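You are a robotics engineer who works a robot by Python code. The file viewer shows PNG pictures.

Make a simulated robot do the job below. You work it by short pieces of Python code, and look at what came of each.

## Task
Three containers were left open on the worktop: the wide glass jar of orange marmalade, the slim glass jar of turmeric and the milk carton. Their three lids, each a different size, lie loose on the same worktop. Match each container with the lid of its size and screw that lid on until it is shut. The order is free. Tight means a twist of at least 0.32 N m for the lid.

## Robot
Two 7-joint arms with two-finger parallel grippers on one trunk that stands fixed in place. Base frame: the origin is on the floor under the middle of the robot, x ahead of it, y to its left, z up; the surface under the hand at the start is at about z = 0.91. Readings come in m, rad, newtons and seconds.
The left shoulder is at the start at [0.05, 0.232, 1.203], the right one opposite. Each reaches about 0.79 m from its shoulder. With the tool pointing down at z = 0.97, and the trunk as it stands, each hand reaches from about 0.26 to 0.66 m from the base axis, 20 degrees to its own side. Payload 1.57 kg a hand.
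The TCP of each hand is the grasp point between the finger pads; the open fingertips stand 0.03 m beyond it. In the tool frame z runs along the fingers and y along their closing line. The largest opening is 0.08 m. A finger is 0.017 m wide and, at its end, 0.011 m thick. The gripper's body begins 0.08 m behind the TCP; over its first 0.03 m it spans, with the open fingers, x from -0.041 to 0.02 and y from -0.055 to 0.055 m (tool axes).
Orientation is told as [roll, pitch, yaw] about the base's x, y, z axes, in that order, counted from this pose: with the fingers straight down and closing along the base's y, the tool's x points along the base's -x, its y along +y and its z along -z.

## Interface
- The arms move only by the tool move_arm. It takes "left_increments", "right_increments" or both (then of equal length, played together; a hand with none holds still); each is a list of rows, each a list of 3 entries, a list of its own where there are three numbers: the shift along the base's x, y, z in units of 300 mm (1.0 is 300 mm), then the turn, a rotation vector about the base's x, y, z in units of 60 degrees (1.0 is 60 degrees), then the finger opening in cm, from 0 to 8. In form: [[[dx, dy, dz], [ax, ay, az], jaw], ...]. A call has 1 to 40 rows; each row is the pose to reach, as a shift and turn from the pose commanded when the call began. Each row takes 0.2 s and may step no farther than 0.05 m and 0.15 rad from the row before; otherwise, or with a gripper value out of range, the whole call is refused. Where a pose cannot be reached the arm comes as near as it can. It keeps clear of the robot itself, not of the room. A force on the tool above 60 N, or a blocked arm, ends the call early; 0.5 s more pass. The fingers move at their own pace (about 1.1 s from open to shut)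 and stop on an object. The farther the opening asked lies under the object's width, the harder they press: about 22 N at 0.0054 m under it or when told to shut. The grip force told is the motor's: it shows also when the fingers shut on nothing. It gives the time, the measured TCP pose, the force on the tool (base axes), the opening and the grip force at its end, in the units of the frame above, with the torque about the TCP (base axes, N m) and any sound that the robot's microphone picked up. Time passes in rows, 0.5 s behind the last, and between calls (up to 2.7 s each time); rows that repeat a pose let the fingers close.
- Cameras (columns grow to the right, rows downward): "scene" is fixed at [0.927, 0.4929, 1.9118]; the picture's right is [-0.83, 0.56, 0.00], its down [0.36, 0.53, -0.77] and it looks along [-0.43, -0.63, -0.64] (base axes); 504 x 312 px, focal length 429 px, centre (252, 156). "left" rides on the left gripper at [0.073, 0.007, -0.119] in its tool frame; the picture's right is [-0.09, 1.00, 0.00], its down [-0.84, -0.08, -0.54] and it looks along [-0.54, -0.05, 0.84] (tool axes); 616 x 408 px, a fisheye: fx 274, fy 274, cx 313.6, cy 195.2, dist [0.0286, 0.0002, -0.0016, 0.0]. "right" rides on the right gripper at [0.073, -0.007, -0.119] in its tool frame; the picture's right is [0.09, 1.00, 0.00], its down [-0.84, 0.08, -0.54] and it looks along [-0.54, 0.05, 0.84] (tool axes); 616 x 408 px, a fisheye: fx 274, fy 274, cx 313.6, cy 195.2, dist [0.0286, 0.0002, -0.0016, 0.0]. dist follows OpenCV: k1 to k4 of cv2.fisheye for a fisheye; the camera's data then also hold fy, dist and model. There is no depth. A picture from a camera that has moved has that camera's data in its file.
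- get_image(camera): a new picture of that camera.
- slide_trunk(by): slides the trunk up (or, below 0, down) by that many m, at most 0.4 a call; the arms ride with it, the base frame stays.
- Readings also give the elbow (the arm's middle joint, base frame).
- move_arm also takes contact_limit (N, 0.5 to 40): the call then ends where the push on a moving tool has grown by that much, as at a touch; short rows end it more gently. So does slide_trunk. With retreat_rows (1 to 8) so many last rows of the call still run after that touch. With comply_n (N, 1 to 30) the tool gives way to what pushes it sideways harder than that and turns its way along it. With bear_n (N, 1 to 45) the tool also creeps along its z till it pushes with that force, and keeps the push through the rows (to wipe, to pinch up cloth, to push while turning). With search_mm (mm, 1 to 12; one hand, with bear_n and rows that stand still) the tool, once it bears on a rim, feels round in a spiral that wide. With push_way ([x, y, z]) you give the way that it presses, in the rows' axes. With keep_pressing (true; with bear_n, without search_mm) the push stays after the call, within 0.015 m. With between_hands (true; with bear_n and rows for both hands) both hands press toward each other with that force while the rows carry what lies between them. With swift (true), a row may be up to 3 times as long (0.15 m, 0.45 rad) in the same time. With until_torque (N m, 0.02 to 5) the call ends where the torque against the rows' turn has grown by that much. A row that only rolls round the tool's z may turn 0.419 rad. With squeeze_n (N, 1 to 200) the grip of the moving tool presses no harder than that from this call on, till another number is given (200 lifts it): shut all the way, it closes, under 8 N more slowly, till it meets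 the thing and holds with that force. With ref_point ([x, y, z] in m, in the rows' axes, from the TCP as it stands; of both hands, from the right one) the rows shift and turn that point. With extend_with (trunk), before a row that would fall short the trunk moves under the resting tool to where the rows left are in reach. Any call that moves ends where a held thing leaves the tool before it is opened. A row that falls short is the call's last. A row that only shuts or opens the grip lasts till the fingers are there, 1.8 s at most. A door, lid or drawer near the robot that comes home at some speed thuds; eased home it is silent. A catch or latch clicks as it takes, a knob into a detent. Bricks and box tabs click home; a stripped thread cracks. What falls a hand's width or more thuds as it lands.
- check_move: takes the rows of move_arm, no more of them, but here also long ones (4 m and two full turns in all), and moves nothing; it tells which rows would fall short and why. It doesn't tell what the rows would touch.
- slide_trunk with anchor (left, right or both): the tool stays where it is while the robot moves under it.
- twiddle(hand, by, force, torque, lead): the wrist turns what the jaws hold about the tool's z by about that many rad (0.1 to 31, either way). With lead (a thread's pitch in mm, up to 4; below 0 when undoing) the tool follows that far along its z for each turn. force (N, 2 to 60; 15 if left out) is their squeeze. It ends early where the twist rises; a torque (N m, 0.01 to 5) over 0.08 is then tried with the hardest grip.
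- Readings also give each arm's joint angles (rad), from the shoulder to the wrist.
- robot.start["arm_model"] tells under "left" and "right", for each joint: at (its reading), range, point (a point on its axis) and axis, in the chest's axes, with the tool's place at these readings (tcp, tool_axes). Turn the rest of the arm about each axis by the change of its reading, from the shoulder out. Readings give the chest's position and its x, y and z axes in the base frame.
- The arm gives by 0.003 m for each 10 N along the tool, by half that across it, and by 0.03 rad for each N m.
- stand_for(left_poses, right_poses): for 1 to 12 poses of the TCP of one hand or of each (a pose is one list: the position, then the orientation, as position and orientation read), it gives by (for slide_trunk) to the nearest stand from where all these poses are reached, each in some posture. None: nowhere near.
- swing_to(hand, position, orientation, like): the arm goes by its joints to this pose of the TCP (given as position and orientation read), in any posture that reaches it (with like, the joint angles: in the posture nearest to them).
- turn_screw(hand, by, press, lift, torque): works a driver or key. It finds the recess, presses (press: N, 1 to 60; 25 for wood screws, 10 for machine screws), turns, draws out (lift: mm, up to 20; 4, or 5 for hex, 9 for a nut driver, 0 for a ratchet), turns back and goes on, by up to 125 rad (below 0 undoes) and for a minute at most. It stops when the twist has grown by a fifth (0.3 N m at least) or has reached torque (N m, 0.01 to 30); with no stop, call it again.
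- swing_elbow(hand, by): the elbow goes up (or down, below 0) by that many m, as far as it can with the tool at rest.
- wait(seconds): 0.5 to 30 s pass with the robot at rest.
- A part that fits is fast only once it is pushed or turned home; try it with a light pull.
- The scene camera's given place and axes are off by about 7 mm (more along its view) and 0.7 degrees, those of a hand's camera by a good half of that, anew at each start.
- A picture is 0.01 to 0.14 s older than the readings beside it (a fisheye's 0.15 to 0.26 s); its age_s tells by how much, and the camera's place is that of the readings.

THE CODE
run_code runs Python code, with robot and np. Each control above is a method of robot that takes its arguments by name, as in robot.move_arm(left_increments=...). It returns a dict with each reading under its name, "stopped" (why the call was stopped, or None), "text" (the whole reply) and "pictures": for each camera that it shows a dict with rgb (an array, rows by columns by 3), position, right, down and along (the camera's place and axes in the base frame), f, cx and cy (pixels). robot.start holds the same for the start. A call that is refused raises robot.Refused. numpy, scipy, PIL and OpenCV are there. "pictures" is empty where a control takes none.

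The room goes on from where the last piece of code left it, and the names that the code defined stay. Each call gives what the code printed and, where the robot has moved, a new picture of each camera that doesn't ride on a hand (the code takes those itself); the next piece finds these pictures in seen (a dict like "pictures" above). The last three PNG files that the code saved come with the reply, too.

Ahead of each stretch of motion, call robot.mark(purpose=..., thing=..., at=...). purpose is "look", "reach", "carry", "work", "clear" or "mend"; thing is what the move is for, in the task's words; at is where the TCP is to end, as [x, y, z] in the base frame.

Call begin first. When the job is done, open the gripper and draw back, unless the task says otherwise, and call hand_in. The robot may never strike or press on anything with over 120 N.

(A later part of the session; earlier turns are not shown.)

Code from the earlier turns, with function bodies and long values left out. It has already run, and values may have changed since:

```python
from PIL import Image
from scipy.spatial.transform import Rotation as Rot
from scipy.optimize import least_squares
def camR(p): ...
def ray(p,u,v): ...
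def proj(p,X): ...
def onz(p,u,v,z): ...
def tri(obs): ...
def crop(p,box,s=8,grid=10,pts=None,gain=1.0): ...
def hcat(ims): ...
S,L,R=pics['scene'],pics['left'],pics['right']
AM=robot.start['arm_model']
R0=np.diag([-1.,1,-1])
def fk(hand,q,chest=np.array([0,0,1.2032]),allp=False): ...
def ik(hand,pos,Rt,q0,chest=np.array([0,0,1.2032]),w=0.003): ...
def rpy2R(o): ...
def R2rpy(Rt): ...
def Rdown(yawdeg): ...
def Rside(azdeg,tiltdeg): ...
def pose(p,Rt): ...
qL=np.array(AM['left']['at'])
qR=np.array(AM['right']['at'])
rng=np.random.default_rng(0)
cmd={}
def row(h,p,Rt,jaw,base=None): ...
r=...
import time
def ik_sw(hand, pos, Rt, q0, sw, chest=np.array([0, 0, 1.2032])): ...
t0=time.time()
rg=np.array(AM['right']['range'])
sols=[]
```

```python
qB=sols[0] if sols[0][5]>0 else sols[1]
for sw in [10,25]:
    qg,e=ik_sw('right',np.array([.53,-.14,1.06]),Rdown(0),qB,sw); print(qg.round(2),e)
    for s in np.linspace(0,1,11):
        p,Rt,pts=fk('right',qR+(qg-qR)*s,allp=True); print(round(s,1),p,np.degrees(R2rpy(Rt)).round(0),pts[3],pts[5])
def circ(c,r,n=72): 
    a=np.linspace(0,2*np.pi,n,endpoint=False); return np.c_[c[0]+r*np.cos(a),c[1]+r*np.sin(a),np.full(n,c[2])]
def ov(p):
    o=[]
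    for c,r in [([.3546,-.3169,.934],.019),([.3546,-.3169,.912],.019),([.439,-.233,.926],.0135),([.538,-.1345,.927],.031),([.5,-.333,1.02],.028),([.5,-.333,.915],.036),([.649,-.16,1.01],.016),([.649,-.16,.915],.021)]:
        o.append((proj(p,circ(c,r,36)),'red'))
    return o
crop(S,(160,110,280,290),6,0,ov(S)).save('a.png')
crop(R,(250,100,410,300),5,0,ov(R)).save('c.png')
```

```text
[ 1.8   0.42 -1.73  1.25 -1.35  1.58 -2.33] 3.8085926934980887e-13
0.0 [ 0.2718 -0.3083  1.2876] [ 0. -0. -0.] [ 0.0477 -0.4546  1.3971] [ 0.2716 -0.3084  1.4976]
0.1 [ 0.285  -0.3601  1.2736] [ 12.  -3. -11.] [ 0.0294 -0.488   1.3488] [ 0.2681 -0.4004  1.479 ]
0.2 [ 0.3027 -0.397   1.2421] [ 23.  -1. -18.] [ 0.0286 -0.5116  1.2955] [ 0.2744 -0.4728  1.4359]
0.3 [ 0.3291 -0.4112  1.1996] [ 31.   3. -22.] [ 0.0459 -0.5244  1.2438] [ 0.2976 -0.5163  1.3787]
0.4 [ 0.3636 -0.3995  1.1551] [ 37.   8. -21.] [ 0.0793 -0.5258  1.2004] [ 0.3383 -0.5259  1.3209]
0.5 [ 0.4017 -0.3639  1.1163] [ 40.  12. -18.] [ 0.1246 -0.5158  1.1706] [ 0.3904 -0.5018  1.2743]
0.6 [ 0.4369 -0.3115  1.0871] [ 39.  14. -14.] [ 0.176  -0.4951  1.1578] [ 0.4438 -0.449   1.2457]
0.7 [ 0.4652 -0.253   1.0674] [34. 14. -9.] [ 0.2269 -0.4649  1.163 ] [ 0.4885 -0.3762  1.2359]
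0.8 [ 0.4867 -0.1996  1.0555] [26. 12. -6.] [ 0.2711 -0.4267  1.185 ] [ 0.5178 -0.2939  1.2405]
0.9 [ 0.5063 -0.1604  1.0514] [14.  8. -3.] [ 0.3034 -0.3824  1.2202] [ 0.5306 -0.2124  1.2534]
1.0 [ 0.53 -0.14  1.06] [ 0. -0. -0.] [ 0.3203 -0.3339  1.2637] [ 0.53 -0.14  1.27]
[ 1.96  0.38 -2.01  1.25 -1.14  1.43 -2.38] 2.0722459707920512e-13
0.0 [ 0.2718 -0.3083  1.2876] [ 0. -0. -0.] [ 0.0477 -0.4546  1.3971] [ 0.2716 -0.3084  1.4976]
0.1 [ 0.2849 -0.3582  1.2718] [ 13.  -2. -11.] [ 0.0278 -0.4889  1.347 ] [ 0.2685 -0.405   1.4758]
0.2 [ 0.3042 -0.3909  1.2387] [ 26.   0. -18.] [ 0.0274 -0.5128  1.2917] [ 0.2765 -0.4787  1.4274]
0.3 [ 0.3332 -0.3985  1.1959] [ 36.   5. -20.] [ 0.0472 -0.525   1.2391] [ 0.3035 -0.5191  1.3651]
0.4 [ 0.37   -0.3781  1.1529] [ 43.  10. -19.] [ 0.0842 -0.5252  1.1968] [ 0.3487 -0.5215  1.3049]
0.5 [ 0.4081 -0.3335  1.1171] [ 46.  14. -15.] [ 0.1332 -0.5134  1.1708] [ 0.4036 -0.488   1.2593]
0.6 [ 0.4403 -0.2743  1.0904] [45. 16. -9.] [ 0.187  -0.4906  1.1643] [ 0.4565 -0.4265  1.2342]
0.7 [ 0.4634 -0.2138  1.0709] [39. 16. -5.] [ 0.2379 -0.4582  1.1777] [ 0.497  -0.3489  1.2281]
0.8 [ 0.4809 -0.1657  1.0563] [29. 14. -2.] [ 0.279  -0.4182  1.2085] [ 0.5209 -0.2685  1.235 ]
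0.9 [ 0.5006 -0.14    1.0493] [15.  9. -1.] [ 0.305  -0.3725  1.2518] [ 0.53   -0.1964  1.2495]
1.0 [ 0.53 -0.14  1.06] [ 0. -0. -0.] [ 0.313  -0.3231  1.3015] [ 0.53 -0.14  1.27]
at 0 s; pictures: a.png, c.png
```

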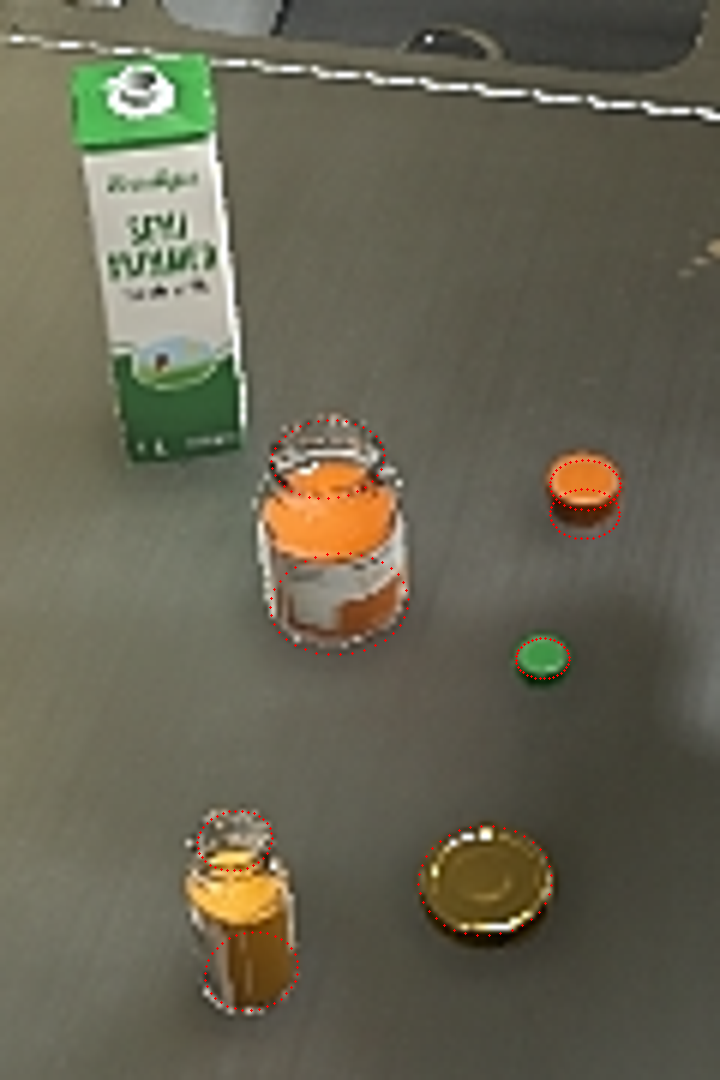

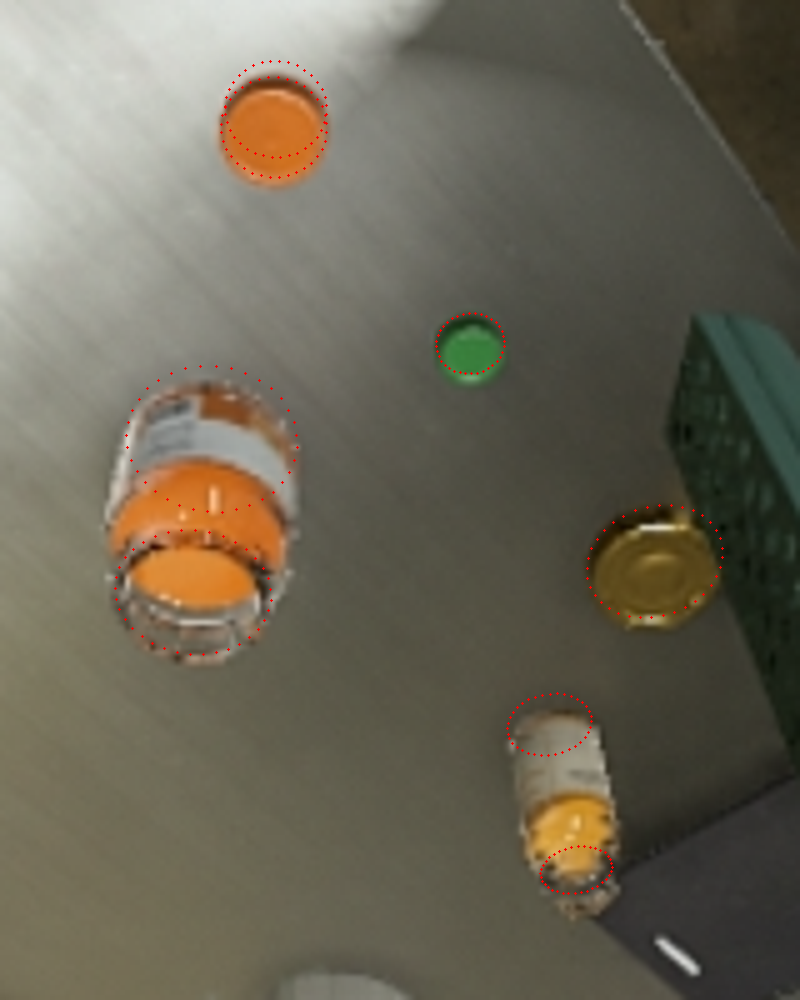

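```python
qg,e=ik_sw('right',np.array([.47,-.17,1.20]),Rdown(0),qB,25); print(qg.round(2),e)
for s in np.linspace(0,1,11):
    p,Rt,pts=fk('right',qR+(qg-qR)*s,allp=True); print(round(s,1),p,np.degrees(R2rpy(Rt)).round(0),pts[3],pts[5])
qS=np.array([1.15,-0.3,-1.6,0.8,2.7,0.05,1.6])
for cz in [1.203,1.14,1.10]:
  for az in [-58,-65,-72]:
    for tilt in [5,12]:
        Rt=Rside(az,tilt); p=np.array([.5,-.333,.96])-0.008*Rt[:,2]
        q,e=ik('left',p,Rt,qS,np.array([0,0,cz])); print(cz,az,tilt,q.round(2),round(e,4),fk('left',q,np.array([0,0,cz]),True)[2][3])
```

```text
[ 2.29  0.5  -1.99  1.38 -0.96  1.66 -2.37] 6.4788435244357146e-09
0.0 [ 0.2718 -0.3083  1.2876] [ 0. -0. -0.] [ 0.0477 -0.4546  1.3971] [ 0.2716 -0.3084  1.4976]
0.1 [ 0.2746 -0.3551  1.2784] [ 13.  -2. -10.] [ 0.022  -0.4871  1.3492] [ 0.2585 -0.3992  1.4831]
0.2 [ 0.2849 -0.3843  1.2549] [ 25.  -1. -15.] [ 0.0181 -0.5105  1.2959] [ 0.2582 -0.4691  1.4451]
0.3 [ 0.3068 -0.3903  1.2253] [ 35.   2. -16.] [ 0.0363 -0.5237  1.2465] [ 0.2789 -0.5087  1.3965]
0.4 [ 0.3379 -0.3722  1.199 ] [ 43.   6. -13.] [ 0.0729 -0.5263  1.2095] [ 0.3196 -0.5138  1.353 ]
0.5 [ 0.3716 -0.3338  1.1817] [46.  8. -8.] [ 0.1213 -0.5182  1.1914] [ 0.3711 -0.4861  1.3263]
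0.6 [ 0.4007 -0.2833  1.1738] [45. 10. -2.] [ 0.173  -0.5003  1.1953] [ 0.4204 -0.432   1.3207]
0.7 [ 0.4218 -0.2316  1.172 ] [39. 10.  2.] [ 0.2188 -0.4736  1.2206] [ 0.4567 -0.3621  1.3328]
0.8 [ 0.4371 -0.1902  1.1734] [29. 10.  4.] [ 0.2511 -0.4396  1.2632] [ 0.4754 -0.2883  1.3551]
0.9 [ 0.4519 -0.1681  1.18  ] [15.  6.  3.] [ 0.2645 -0.4     1.3168] [ 0.4781 -0.2216  1.3814]
1.0 [ 0.47 -0.17  1.2 ] [ 0. -0. -0.] [ 0.2566 -0.3564  1.3734] [ 0.47 -0.17  1.41]
1.203 -58 5 [ 0.87 -0.4  -1.34  0.75  1.91  0.14  2.01] 0.0008 [0.2543 0.0991 1.0365]
1.203 -58 12 [ 1.07 -0.38 -1.62  0.81  2.72  0.23  1.6 ] 0.0 [0.2826 0.1049 1.0733]
1.203 -65 5 [ 0.87 -0.4  -1.24  0.69  2.86 -0.11  0.98] 0.0014 [0.2558 0.0996 1.038 ]
1.203 -65 12 [ 1.07 -0.37 -1.56  0.75  2.67  0.03  1.58] 0.0 [0.2842 0.1076 1.0735]
1.203 -72 5 [ 0.96 -0.4  -1.33  0.59  2.86 -0.28  1.1 ] 0.0037 [0.2681 0.0992 1.055 ]
1.203 -72 12 [ 1.07 -0.39 -1.5   0.62  2.69 -0.2   1.49] 0.0001 [0.2827 0.1013 1.077 ]
1.14 -58 5 [ 1.09 -0.33 -1.52  0.96  2.64  0.29  1.6 ] 0.0 [0.2922 0.1189 1.0149]
1.14 -58 12 [ 1.5  -0.4  -2.04  0.99  2.86  0.38  2.15] 0.0007 [0.3135 0.1019 1.1129]
1.14 -65 5 [ 1.08 -0.31 -1.46  0.91  2.63  0.08  1.57] 0.0 [0.2935 0.1231 1.0138]
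1.14 -65 12 [ 1.35 -0.32 -1.79  0.94  2.86  0.16  1.8 ] 0.0001 [0.3155 0.1206 1.0753]
1.14 -72 5 [ 1.09 -0.32 -1.41  0.81  2.67 -0.14  1.49] 0.0001 [0.294  0.1203 1.0172]
1.14 -72 12 [ 1.3  -0.32 -1.7   0.85  2.8  -0.06  1.73] 0.0 [0.3132 0.1217 1.0648]
1.1 -58 5 [ 1.24 -0.3  -1.59  1.05  2.84  0.36  1.58] 0.0001 [0.3099 0.125  1.0098]
1.1 -58 12 [ 1.68 -0.4  -2.12  1.06  2.86  0.39  2.36] 0.0065 [0.314  0.1013 1.1176]
1.1 -65 5 [ 1.25 -0.28 -1.58  1.    2.78  0.16  1.64] 0.0 [0.3132 0.1311 1.0125]
1.1 -65 12 [ 1.54 -0.33 -1.92  1.01  2.86  0.2   2.06] 0.0002 [0.3227 0.1201 1.0856]
1.1 -72 5 [ 1.23 -0.28 -1.52  0.91  2.73 -0.06  1.63] 0.0 [0.312  0.1305 1.0096]
1.1 -72 12 [ 1.45 -0.3  -1.77  0.93  2.86 -0.02  1.85] 0.0001 [0.3232 0.1267 1.0625]
at 0 s; pictures: none, as the robot has not moved
```

```python
LOG=[]
last=robot.start
def state(r=None):
    r=r or last
    out={}
    for h in ['left','right']:
        out[h]=(np.array(r[h+'_position']),rpy2R(r[h+'_orientation']),np.array(r[h+'_joint angles']),r[h+'_grip_width'])
    out['chest']=np.array(r['chest position'])
    return out
def snap(c,name=None):
    p=robot.get_image(camera=c)['pictures'][c]
    p['st']=state(); p['cam']=c; p['cmd']={h:[cmd[h][0].copy(),cmd[h][1].copy(),cmd[h][2]] for h in cmd}
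    LOG.append(p)
    if name: Image.fromarray(p['rgb']).resize((p['rgb'].shape[1]*2,p['rgb'].shape[0]*2),Image.BICUBIC).save(name)
    return p
S0=snap('scene');L0=snap('left');R0p=snap('right')
tgt=np.array([.49,-.17,1.19])
qg,e=ik_sw('right',tgt,Rdown(0),qB,20)
robot.mark(purpose='reach',thing='gold lid of the marmalade jar',at=[0.537,-0.135,0.944])
last=robot.swing_to(hand='right',position=tgt.tolist(),orientation=[0,0,0],like=qg.tolist())
print(last['text'])
cmd['right']=[tgt,Rdown(0),8.0]
R1=snap('right','right.png')
```

```text
time: 5.0
left_position: [0.3471, -0.0045, 1.3108]
left_orientation: [0.001, -0.001, 0.001]
left_force: [-0.1, -0.7, 0.4]
left_ft_torque: [0.0, -0.02, -0.01]
left_grip_width: 0.0797
left_gripper_force: 0.0
left_joint angles: [2.293, 0.101, -1.428, 1.241, 2.229, -1.958, 1.326]
left_elbow: [0.2684, 0.242, 1.403]
right_position: [0.4891, -0.1697, 1.1904]
right_orientation: [0.003, 0.001, -0.001]
right_force: [0.0, -0.2, 0.2]
right_ft_torque: [0.01, 0.03, 0.01]
right_grip_width: 0.08
right_gripper_force: 0.0
right_joint angles: [2.147, 0.494, -1.831, 1.299, -1.091, 1.73, -2.363]
right_elbow: [0.2783, -0.354, 1.3452]
trunk travel left (down, up): [-0.372, 0.071]
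chest position: [0.0002, 0.0003, 1.2039]
chest axes: [[1.0, 0.0, 0.0], [0.0, 1.0, 0.0001], [0.0, -0.0001, 1.0]]
at 5 s; pictures: scene, right.png
```

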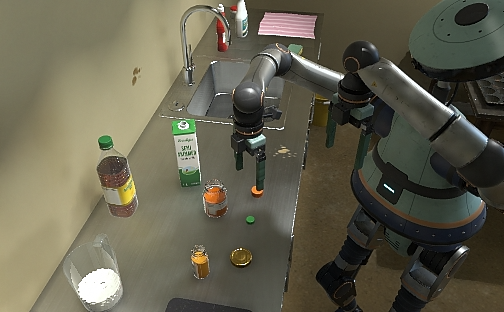

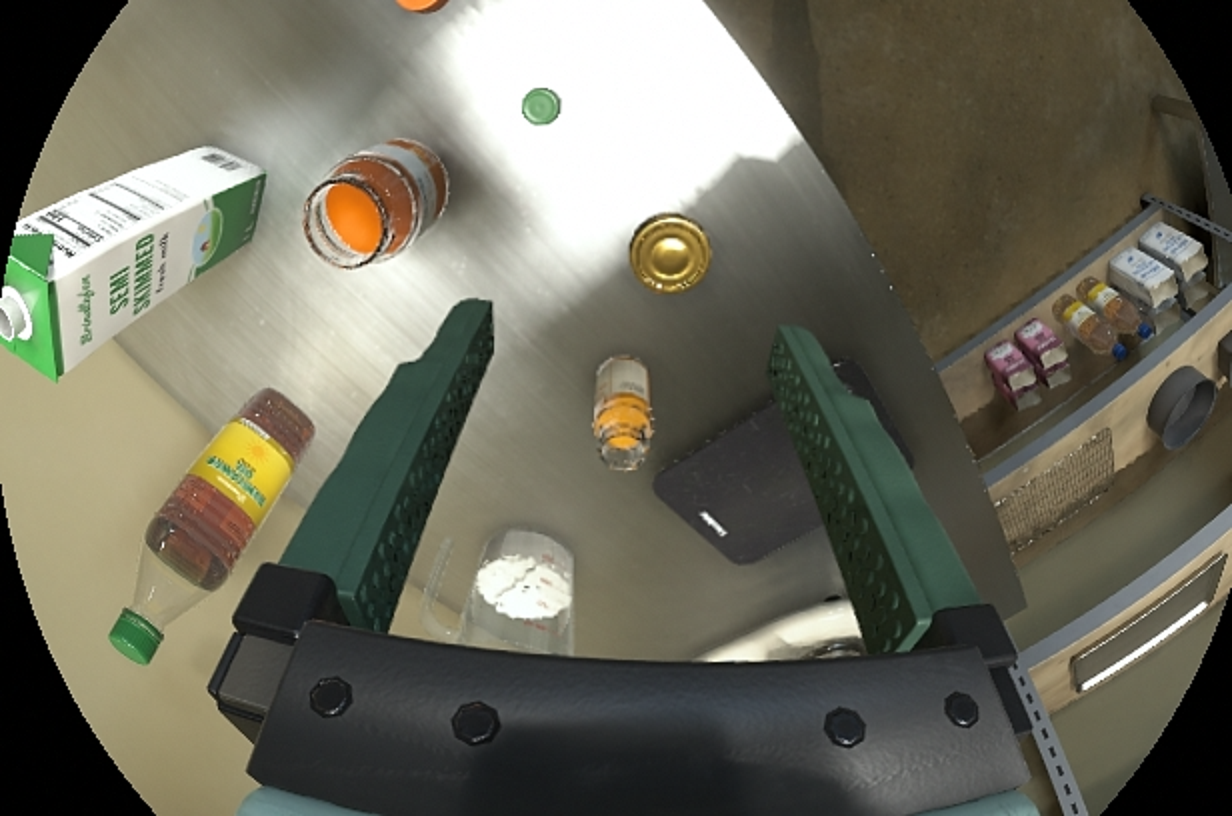

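```python
from scipy.spatial.transform import Slerp
from scipy.ndimage import gaussian_filter1d
def dense(h,wps,smooth=0.08,start=None,vp=0.04,vr=0.135):
    s0=start or cmd[h]
    W=[(np.array(s0[0],float),s0[1],s0[2])]+[(np.array(p,float),Rt,j) for p,Rt,j in wps]
    d=[max(np.linalg.norm(b[0]-a[0])/vp,Rot.from_matrix(b[1]@a[1].T).magnitude()/vr,1e-3) for a,b in zip(W,W[1:])]
    T=np.r_[0,np.cumsum(d)]; N=400; t=np.linspace(0,T[-1],N)
    Pp=np.c_[[np.interp(t,T,[w[0][i] for w in W]) for i in range(3)]].T
    Q=Slerp(T,Rot.from_matrix([w[1] for w in W]))(t).as_quat()
    for i in range(1,N):
        if Q[i]@Q[i-1]<0: Q[i]*=-1
    J=np.interp(t,T,[w[2] for w in W])
    def sm(A):
        if smooth<=0 or len(W)<3: return A
        E=np.r_[2*A[0]-A[:0:-1],A,2*A[-1]-A[-2::-1]]
        return gaussian_filter1d(E,smooth*N,axis=0)[N-1:2*N-1]
    return sm(Pp),sm(Q),J,T[-1]
def ease(n,a=0.22):
    t=np.linspace(0,1,1001); v=np.minimum(1,np.minimum(t/a,(1-t)/a)); s=np.cumsum(v); s=(s-s[0])/(s[-1]-s[0])
    return np.interp(np.arange(1,n+1)/n,t,s)
def path(h,wps,n=None,smooth=0.08,start=None,vp=0.04,vr=0.135):
    Pp,Q,J,T=dense(h,wps,smooth,start,vp,vr)
    n=n or max(3,int(np.ceil(T/0.78)))
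    idx=ease(n)*(len(Pp)-1); g=np.arange(len(Pp))
    f=lambda A:np.c_[[np.interp(idx,g,A[:,i]) for i in range(A.shape[1])]].T
    return [(p,Rot.from_quat(q).as_matrix(),j) for p,q,j in zip(f(Pp),f(Q),np.interp(idx,g,J))]
def mkargs(left=None,right=None):
    n=max(len(x) for x in (left,right) if x); a={}
    for h,x in (('left',left),('right',right)):
        if x: a[h+'_increments']=[row(h,*w) for w in list(x)+[x[-1]]*(n-len(x))]
    return a
def chk(left=None,right=None): 
    t=robot.check_move(**mkargs(left,right))['text']; print('check:',t); return 'every row is in reach' in t and 'short' not in t
def brief(r):
    print('t',r['time'],'stopped:',r['stopped'],'chest',r['chest position'])
    for h in ['left','right']:
        print(' ',h,r[h+'_position'],r[h+'_orientation'],'F',r[h+'_force'],'T',r[h+'_ft_torque'],'w',r[h+'_grip_width'],r[h+'_gripper_force'],'q',r[h+'_joint angles'])
    known=set(robot.start.keys())
    for k in r:
        if k not in known: print('  *',k,':',r[k])
def go(left=None,right=None,**kw):
    global last
    last=robot.move_arm(**mkargs(left,right),**kw)
    for h,x in (('left',left),('right',right)):
        if x:
            if last['stopped'] or 'bear_n' in kw or 'comply_n' in kw:
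                cmd[h]=[np.array(last[h+'_position']),rpy2R(last[h+'_orientation']),x[-1][2]]
            else: cmd[h]=[np.array(x[-1][0]),x[-1][1],x[-1][2]]
    brief(last); return last
def simq(h,pth):
    q=state()[h][2]; ch=state()['chest']
    for p,Rt,j in pth:
        q,e=ik(h,p,Rt,q,ch); pts=fk(h,q,ch,True)[2]; print(p,q.round(2),round(e,4),'el',pts[3],'wr',pts[5])
Rm=Rside(-64,12); pm=np.array([.5,-.333,.972])
pl=path('left',[(pm-0.13*Rm[:,2]+[0,0,0.02],Rm,8),(pm-0.085*Rm[:,2],Rm,8)])
simq('left',pl); chk(left=pl)
print(tri([(R1,335,127),(R,380.5,214.3)]),tri([(R1,335,127),(R,380.5,214.3),(S,240.6,256.3),(L,260.4,174.2)]))
# fingertip corners
for p,h in [(R1,'right'),(L0,'left')]:
    pos,Rt=p['st'][h][:2]
    print(h,Rt.T@(p['position']-pos), proj(p,np.array([pos+Rt@np.array([x,y,0.03]) for y in (-.04,.04) for x in (.0085,-.0085)])))
hcat([crop(R1,(215,135,265,205),12),crop(R1,(370,145,420,215),12)]).save('a.png')
hcat([crop(L0,(215,135,265,205),12,gain=1.8),crop(L0,(365,125,415,195),12,gain=2)]).save('b.png')
```

```text
[ 0.348  -0.0069  1.3079] [ 2.29  0.1  -1.43  1.24  2.23 -1.95  1.34] 0.0 el [0.2705 0.2429 1.4   ] wr [ 0.349  -0.0052  1.5179]
[ 0.3496 -0.0104  1.3031] [ 2.27  0.11 -1.43  1.25  2.24 -1.92  1.37] 0.0 el [0.2732 0.2443 1.3969] wr [ 0.3534 -0.0041  1.513 ]
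[ 0.3523 -0.0162  1.2951] [ 2.25  0.12 -1.44  1.26  2.25 -1.88  1.41] 0.0 el [0.2775 0.2471 1.3916] wr [ 0.3604 -0.0019  1.5045]
[ 0.356  -0.0244  1.284 ] [ 2.22  0.13 -1.44  1.28  2.26 -1.82  1.48] 0.0 el [0.2833 0.2513 1.3839] wr [0.3695 0.0014 1.492 ]
[ 0.3608 -0.0349  1.2697] [ 2.18  0.15 -1.45  1.31  2.27 -1.73  1.55] 0.0 el [0.2904 0.2575 1.3736] wr [0.3801 0.0059 1.4748]
[ 0.3663 -0.0471  1.2531] [ 2.13  0.18 -1.46  1.36  2.27 -1.63  1.64] 0.0 el [0.298  0.2653 1.3609] wr [0.3907 0.0114 1.4533]
[ 0.3719 -0.0593  1.2364] [ 2.08  0.21 -1.48  1.4   2.27 -1.51  1.73] 0.0 el [0.3048 0.2734 1.3475] wr [0.3994 0.0168 1.4301]
[ 0.3774 -0.0716  1.2197] [ 2.03  0.23 -1.49  1.45  2.26 -1.39  1.81] 0.0 el [0.3107 0.2815 1.3337] wr [0.406  0.022  1.4055]
[ 0.383  -0.0839  1.2029] [ 1.98  0.26 -1.51  1.5   2.25 -1.26  1.9 ] 0.0 el [0.3157 0.2891 1.3197] wr [0.4106 0.0264 1.3795]
[ 0.3886 -0.0961  1.1862] [ 1.93  0.28 -1.53  1.55  2.22 -1.13  1.98] 0.0 el [0.3199 0.2958 1.3057] wr [0.4132 0.0299 1.3524]
[ 0.3941 -0.1084  1.1695] [ 1.88  0.3  -1.56  1.6   2.19 -0.99  2.07] 0.0 el [0.3234 0.3012 1.2921] wr [0.4138 0.0322 1.3243]
[ 0.3997 -0.1206  1.1528] [ 1.84  0.32 -1.6   1.65  2.15 -0.84  2.16] 0.0 el [0.3262 0.3048 1.2794] wr [0.4125 0.033  1.2954]
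[ 0.4053 -0.1329  1.136 ] [ 1.8   0.32 -1.65  1.68  2.1  -0.68  2.27] 0.0 el [0.3286 0.306  1.2687] wr [0.4094 0.0321 1.2659]
[ 0.4109 -0.1452  1.1193] [ 1.78  0.31 -1.71  1.71  2.04 -0.51  2.39] 0.0 el [0.3307 0.3039 1.2618] wr [0.4047 0.0292 1.2361]
[ 0.4164 -0.1574  1.1026] [ 1.8   0.28 -1.82  1.73  1.97 -0.31  2.55] 0.0001 el [0.3321 0.296  1.2641] wr [0.3986 0.0244 1.2062]
[ 0.422  -0.1697  1.0858] [ 1.9   0.19 -2.04  1.74  2.05 -0.01  2.65] 0.0001 el [0.3295 0.2716 1.2908] wr [0.3914 0.0173 1.1764]
[ 0.4277 -0.1822  1.0691] [ 1.95  0.09 -2.18  1.73  2.24  0.23  2.63] 0.0001 el [0.3286 0.2416 1.3016] wr [0.3832 0.0077 1.1469]
[ 0.4337 -0.1953  1.0521] [ 1.92  0.   -2.24  1.71  2.39  0.39  2.59] 0.0 el [0.3316 0.2179 1.2918] wr [ 0.3752 -0.0048  1.1183]
[ 0.4406 -0.2102  1.0347] [ 1.85 -0.07 -2.27  1.65  2.48  0.5   2.58] 0.0 el [0.3353 0.1977 1.272 ] wr [ 0.3694 -0.0209  1.0913]
[ 0.4478 -0.2255  1.0191] [ 1.78 -0.12 -2.27  1.57  2.52  0.56  2.57] 0.0 el [0.337  0.1808 1.2506] wr [ 0.368  -0.0379  1.0695]
[ 0.4544 -0.2392  1.0064] [ 1.71 -0.17 -2.27  1.49  2.53  0.57  2.58] 0.0 el [0.3367 0.1672 1.2324] wr [ 0.3694 -0.053   1.0534]
[ 0.4594 -0.2497  0.9971] [ 1.67 -0.21 -2.27  1.42  2.53  0.57  2.59] 0.0 el [0.3352 0.1572 1.2188] wr [ 0.3715 -0.0644  1.0422]
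[ 0.4625 -0.2561  0.9915] [ 1.64 -0.23 -2.27  1.37  2.53  0.57  2.6 ] 0.0 el [0.3339 0.1511 1.2104] wr [ 0.3729 -0.0714  1.0355]
[ 0.4636 -0.2583  0.9897] [ 1.63 -0.23 -2.27  1.35  2.53  0.57  2.6 ] 0.0 el [0.3334 0.1491 1.2076] wr [ 0.3734 -0.0737  1.0333]
check: every row is in reach
(array([ 0.5387, -0.1347,  0.9332]), [[-0.8, 0.4], [0.5, -0.2]]) (array([ 0.5382, -0.1341,  0.9286]), [[-0.5, -0.9], [0.4, -1.6], [-0.2, -0.4], [0.8, 2.1]])
right [ 0.0736 -0.007  -0.1169] [[247.4769 147.9876]
 [248.1577 173.2515]
 [381.2957 159.0686]
 [375.7037 183.2748]]
left [ 0.0719  0.0053 -0.1168] [[248.2209 156.9597]
 [253.7674 181.4555]
 [382.8843 145.6541]
 [382.1428 171.1531]]
at 5 s; pictures: scene, a.png, b.png
```

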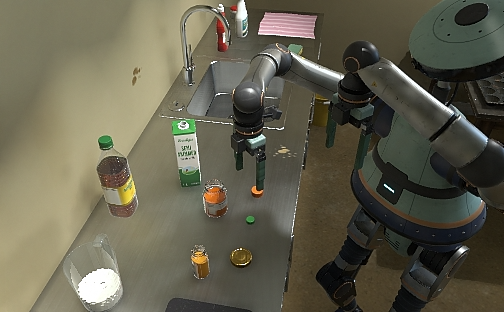

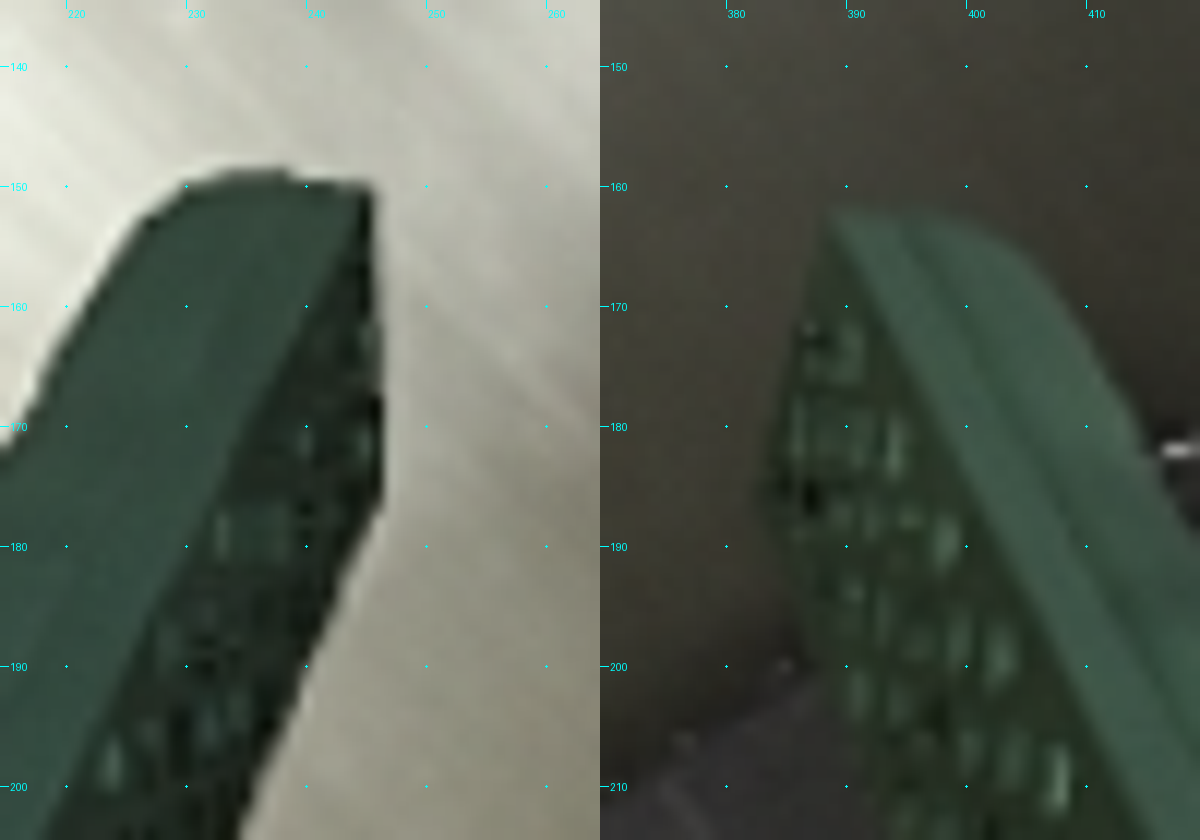

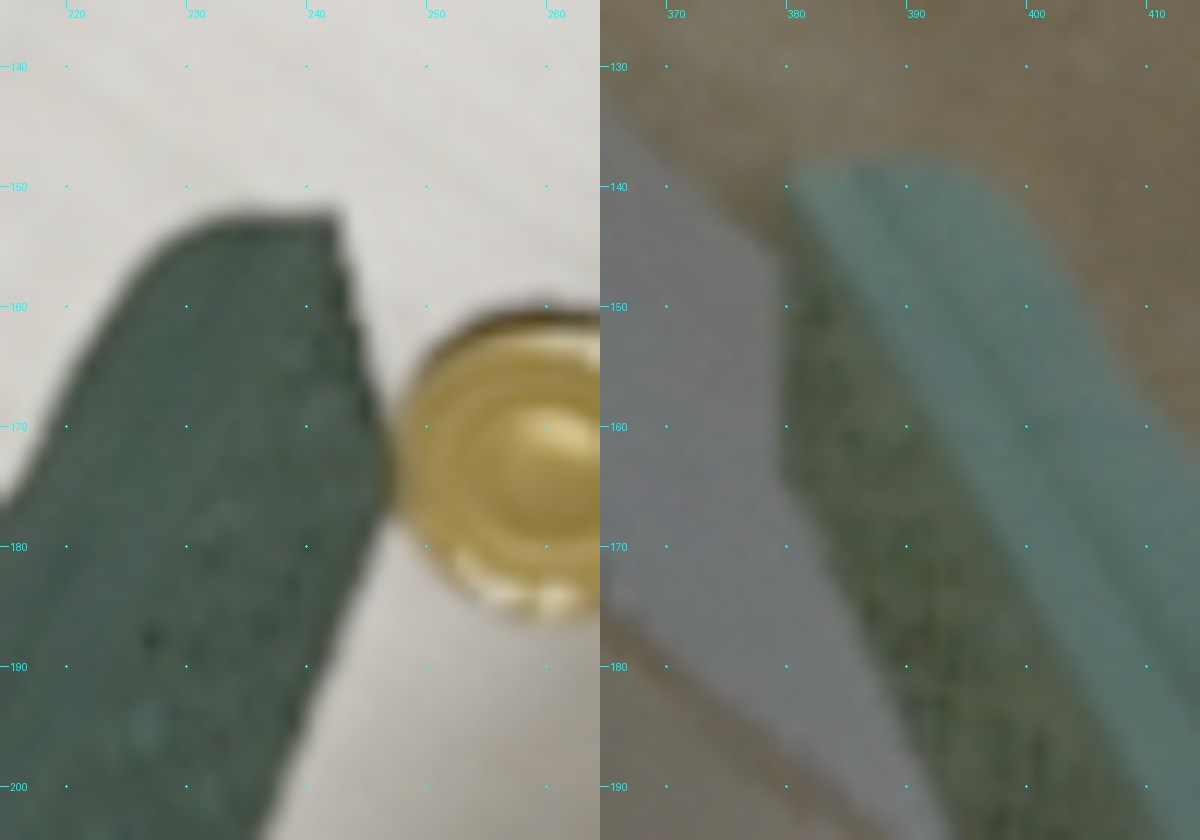

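```python
pr=path('right',[([.538,-.1345,1.04],Rdown(0),8),([.538,-.1345,.985],Rdown(0),8)])
if chk(right=pr): go(right=pr)
R2=snap('right','right.png'); S2=snap('scene')
```

```text
check: every row is in reach
t 6.8 stopped: None chest [0.0004, -0.0, 1.204]
  left [0.3471, -0.0044, 1.3109] [0.001, -0.001, 0.001] F [-0.7, -0.7, -0.2] T [0.0, -0.01, 0.0] w 0.0797 0.1 q [2.293, 0.101, -1.428, 1.241, 2.229, -1.957, 1.326]
  right [0.5383, -0.1337, 0.985] [-0.001, -0.001, -0.002] F [0.6, -0.3, 0.2] T [-0.02, -0.02, 0.03] w 0.08 0.0 q [1.766, 0.36, -1.95, 1.216, -1.29, 1.351, -2.349]
  * right joints allow a turn about the tool's z of : [5.585, -0.524]
at 7 s; pictures: scene, right.png
```

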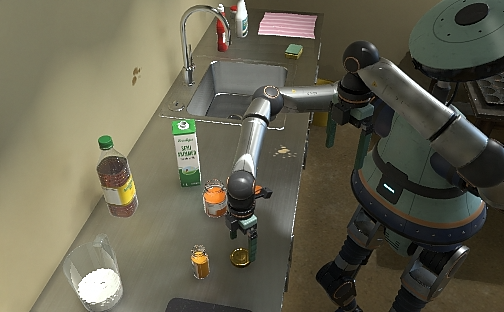

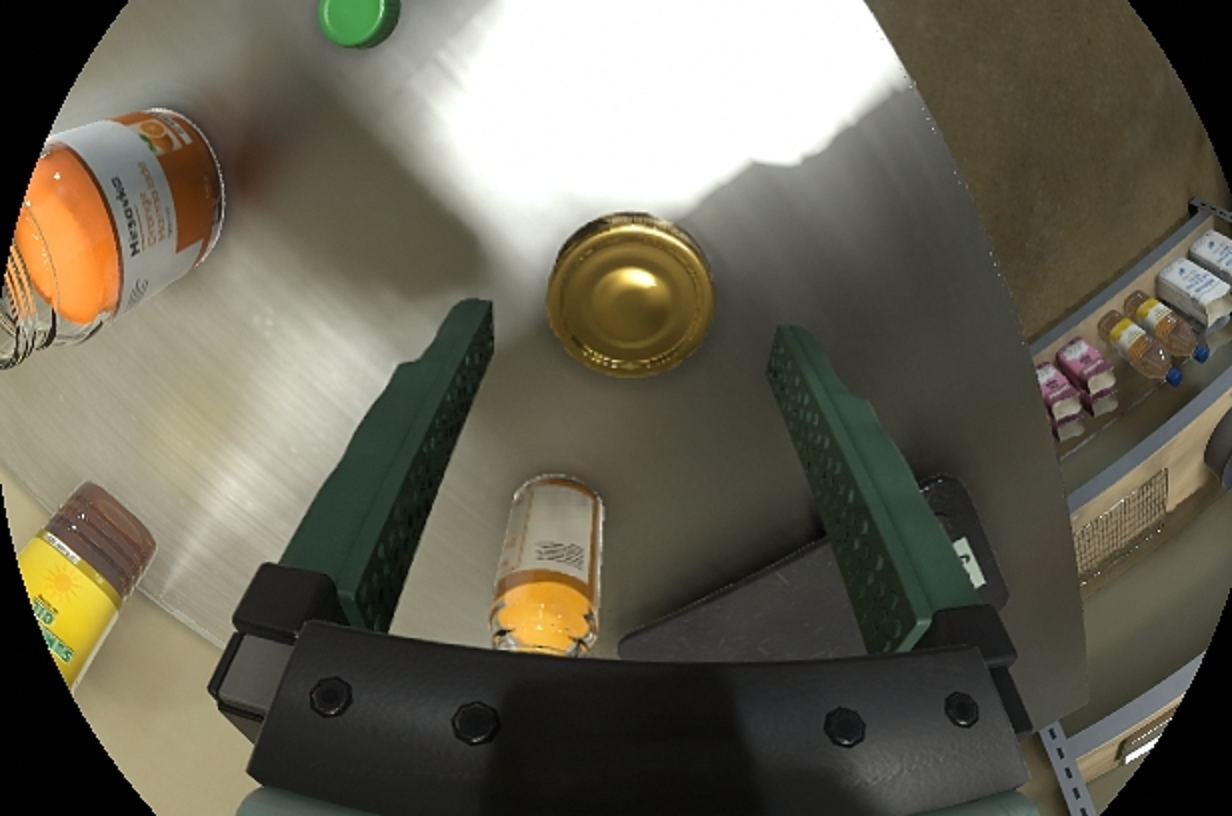

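```python
hcat([crop(R2,(265,95,367,197),8),crop(R1,(308,98,364,154),12)]).save('a.png')
crop(R1,(0,30,290,200),5).save('b.png')
hcat([crop(R1,(285,165,385,295),8,gain=1.3),crop(R2,(235,225,325,340),8,gain=1.3)]).save('c.png')
```

```text
at 7 s; pictures: a.png, b.png, c.png
```

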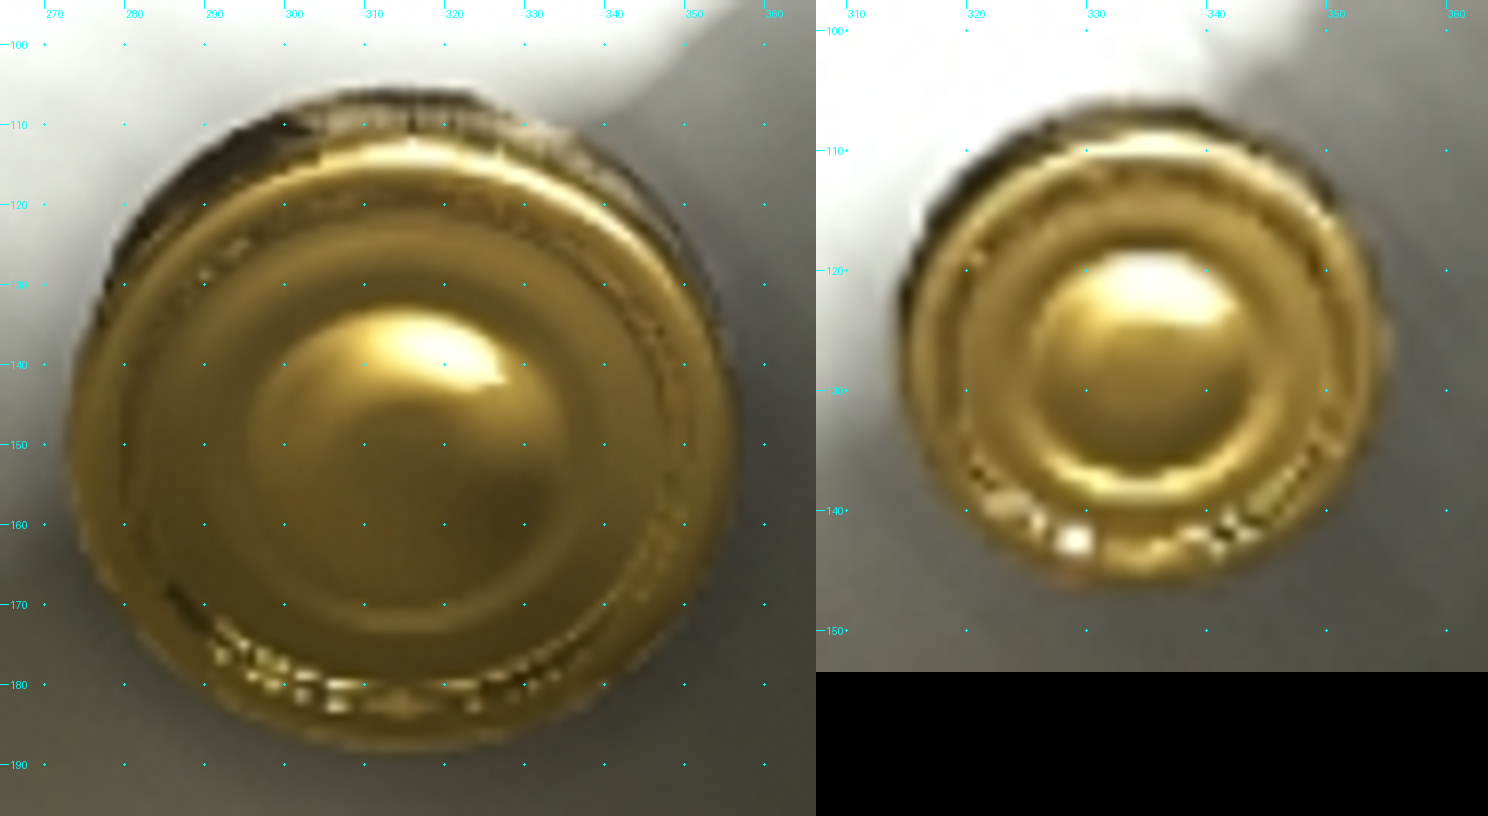

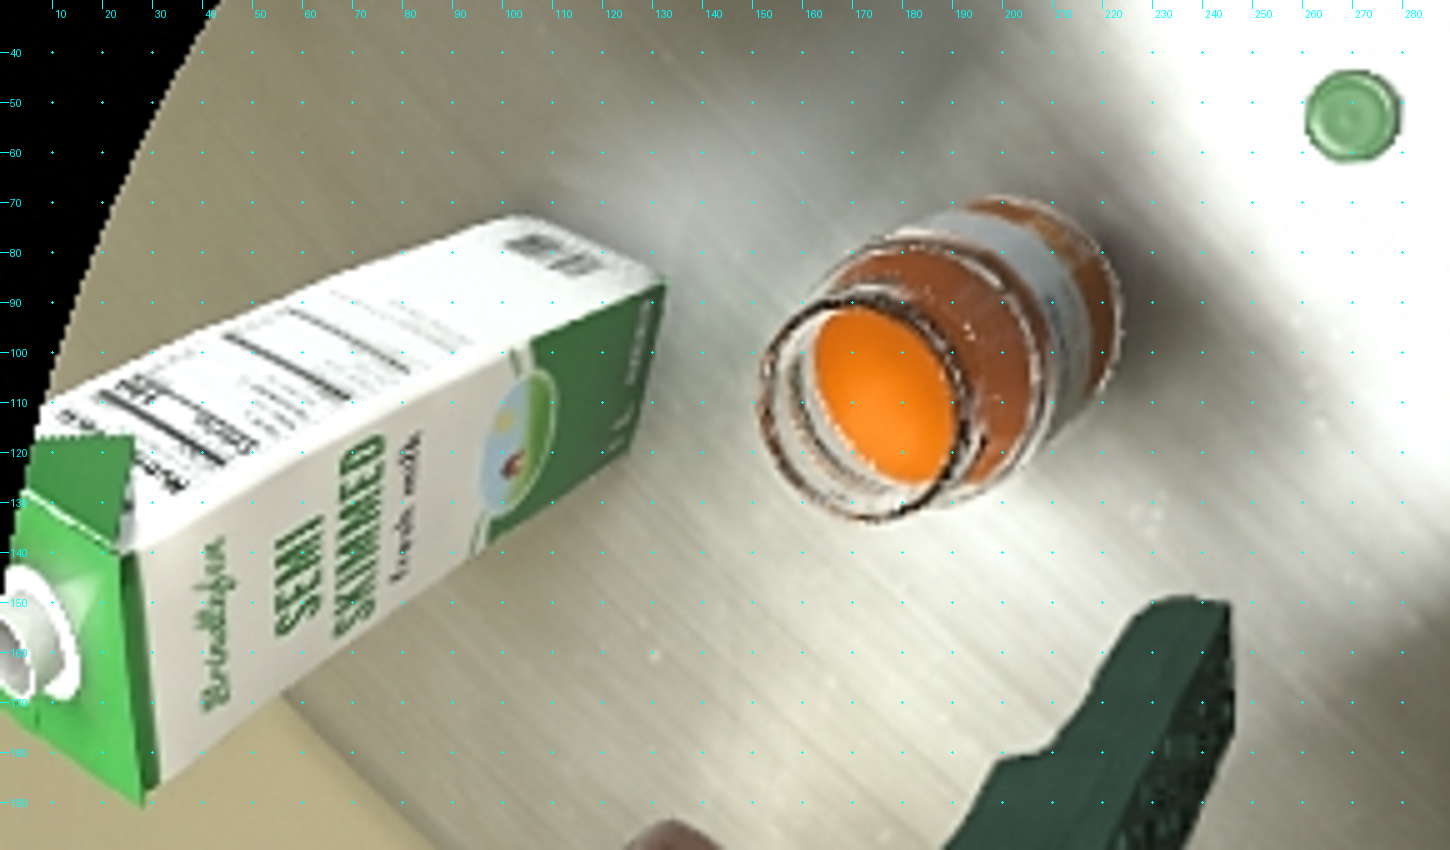

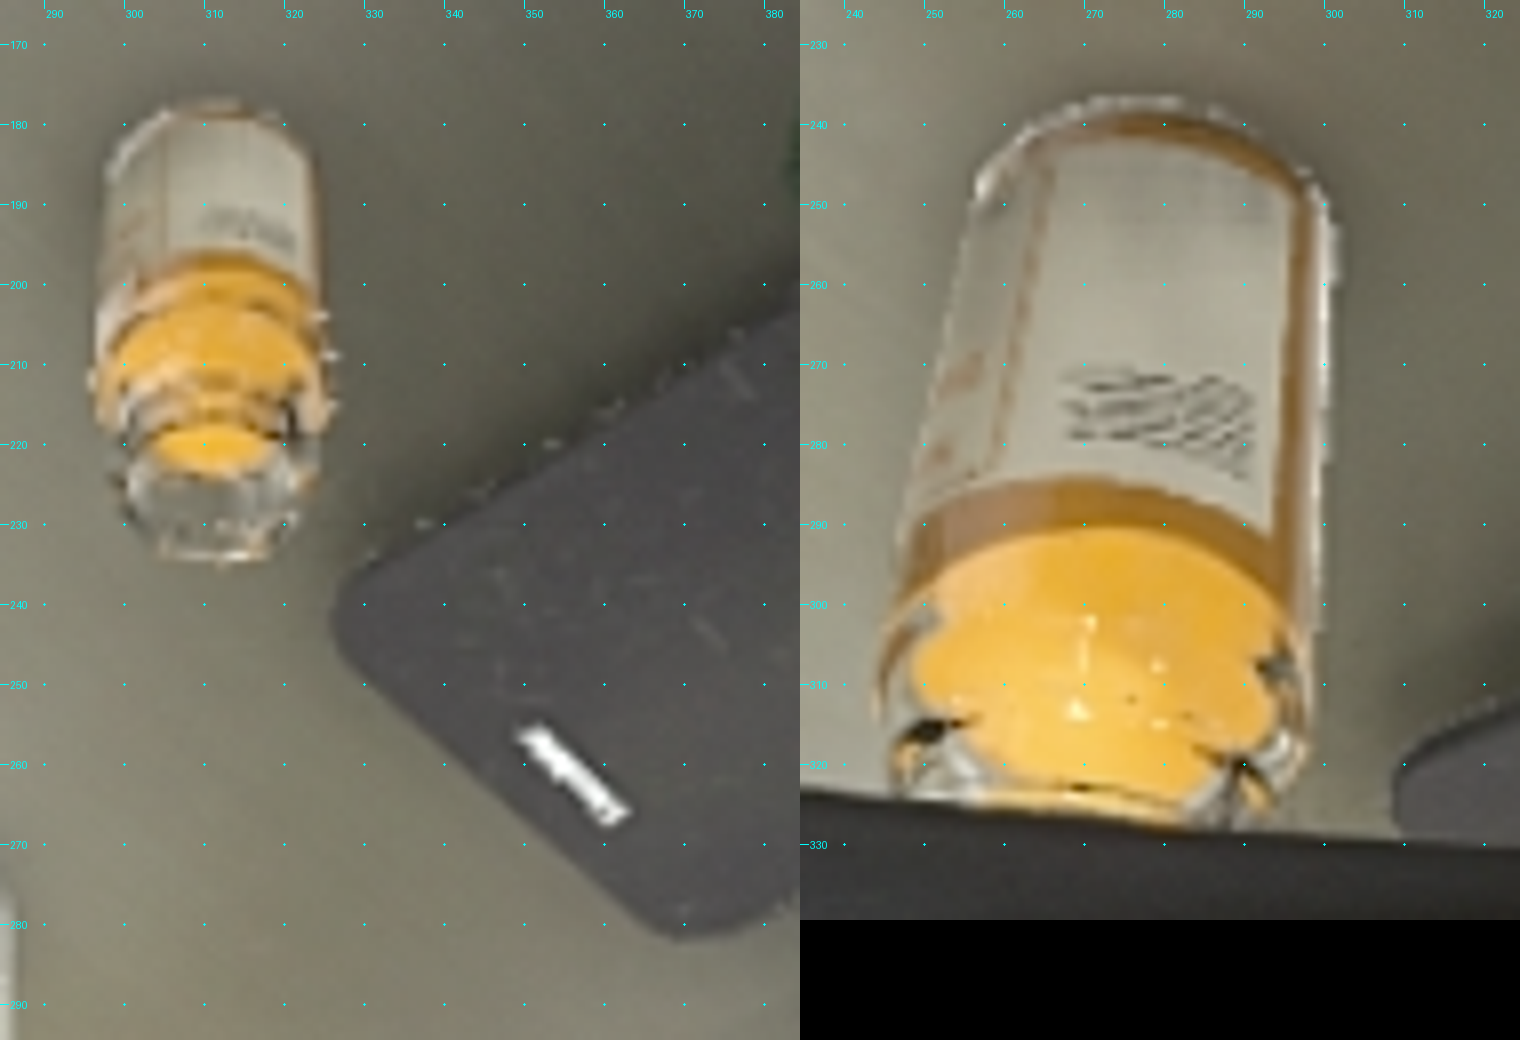

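```python
for p in [R0p,R1,R2,L0]:
    h=p['cam']; pos,Rt,q,_=p['st'][h]; pf,Rf=fk(h,q,p['st']['chest']); pc,Rc=p['cmd'][h][:2]
    print(h,'read',Rt.T@(p['position']-pos),'fk',Rf.T@(p['position']-pf),'cmd',Rc.T@(p['position']-pc))
    print('    ',Rot.from_matrix(Rt.T@camR(p)).as_rotvec(),Rot.from_matrix(Rf.T@camR(p)).as_rotvec(),Rot.from_matrix(Rc.T@camR(p)).as_rotvec())
hcat([crop(R0p,(480,115,600,235),5,gain=1.4),crop(R1,(485,90,605,210),5,gain=1.4),crop(R2,(505,90,616,220),5,gain=1.4)]).save('a.png')
hcat([crop(L0,(465,55,600,190),5,gain=1.4),crop(L0,(275,190,390,280),6,gain=1.4),crop(R2,(150,0,210,40),8)]).save('b.png')
```

```text
right read [ 0.0733 -0.0075 -0.119 ] fk [ 0.0742 -0.0071 -0.1193] cmd [ 0.0738 -0.0068 -0.1191]
     [-0.4629 -0.4199  1.4369] [-0.4646 -0.422   1.4354] [-0.465  -0.4226  1.4373]
right read [ 0.0736 -0.007  -0.1169] fk [ 0.0744 -0.0066 -0.1165] cmd [ 0.0744 -0.007  -0.1174]
     [-0.4649 -0.4227  1.4363] [-0.4632 -0.4228  1.4365] [-0.4664 -0.4201  1.4383]
right read [ 0.0731 -0.0072 -0.1171] fk [ 0.0741 -0.0069 -0.1174] cmd [ 0.0729 -0.0061 -0.117 ]
     [-0.4625 -0.4219  1.4323] [-0.4626 -0.4192  1.4328] [-0.4621 -0.424   1.4338]
left read [ 0.0719  0.0053 -0.1168] fk [ 0.0722  0.0062 -0.1176] cmd [ 0.0725  0.0063 -0.1181]
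     [-0.4313 -0.475   1.6131] [-0.4339 -0.4736  1.6108] [-0.433  -0.4747  1.6123]
at 7 s; pictures: a.png, b.png
```

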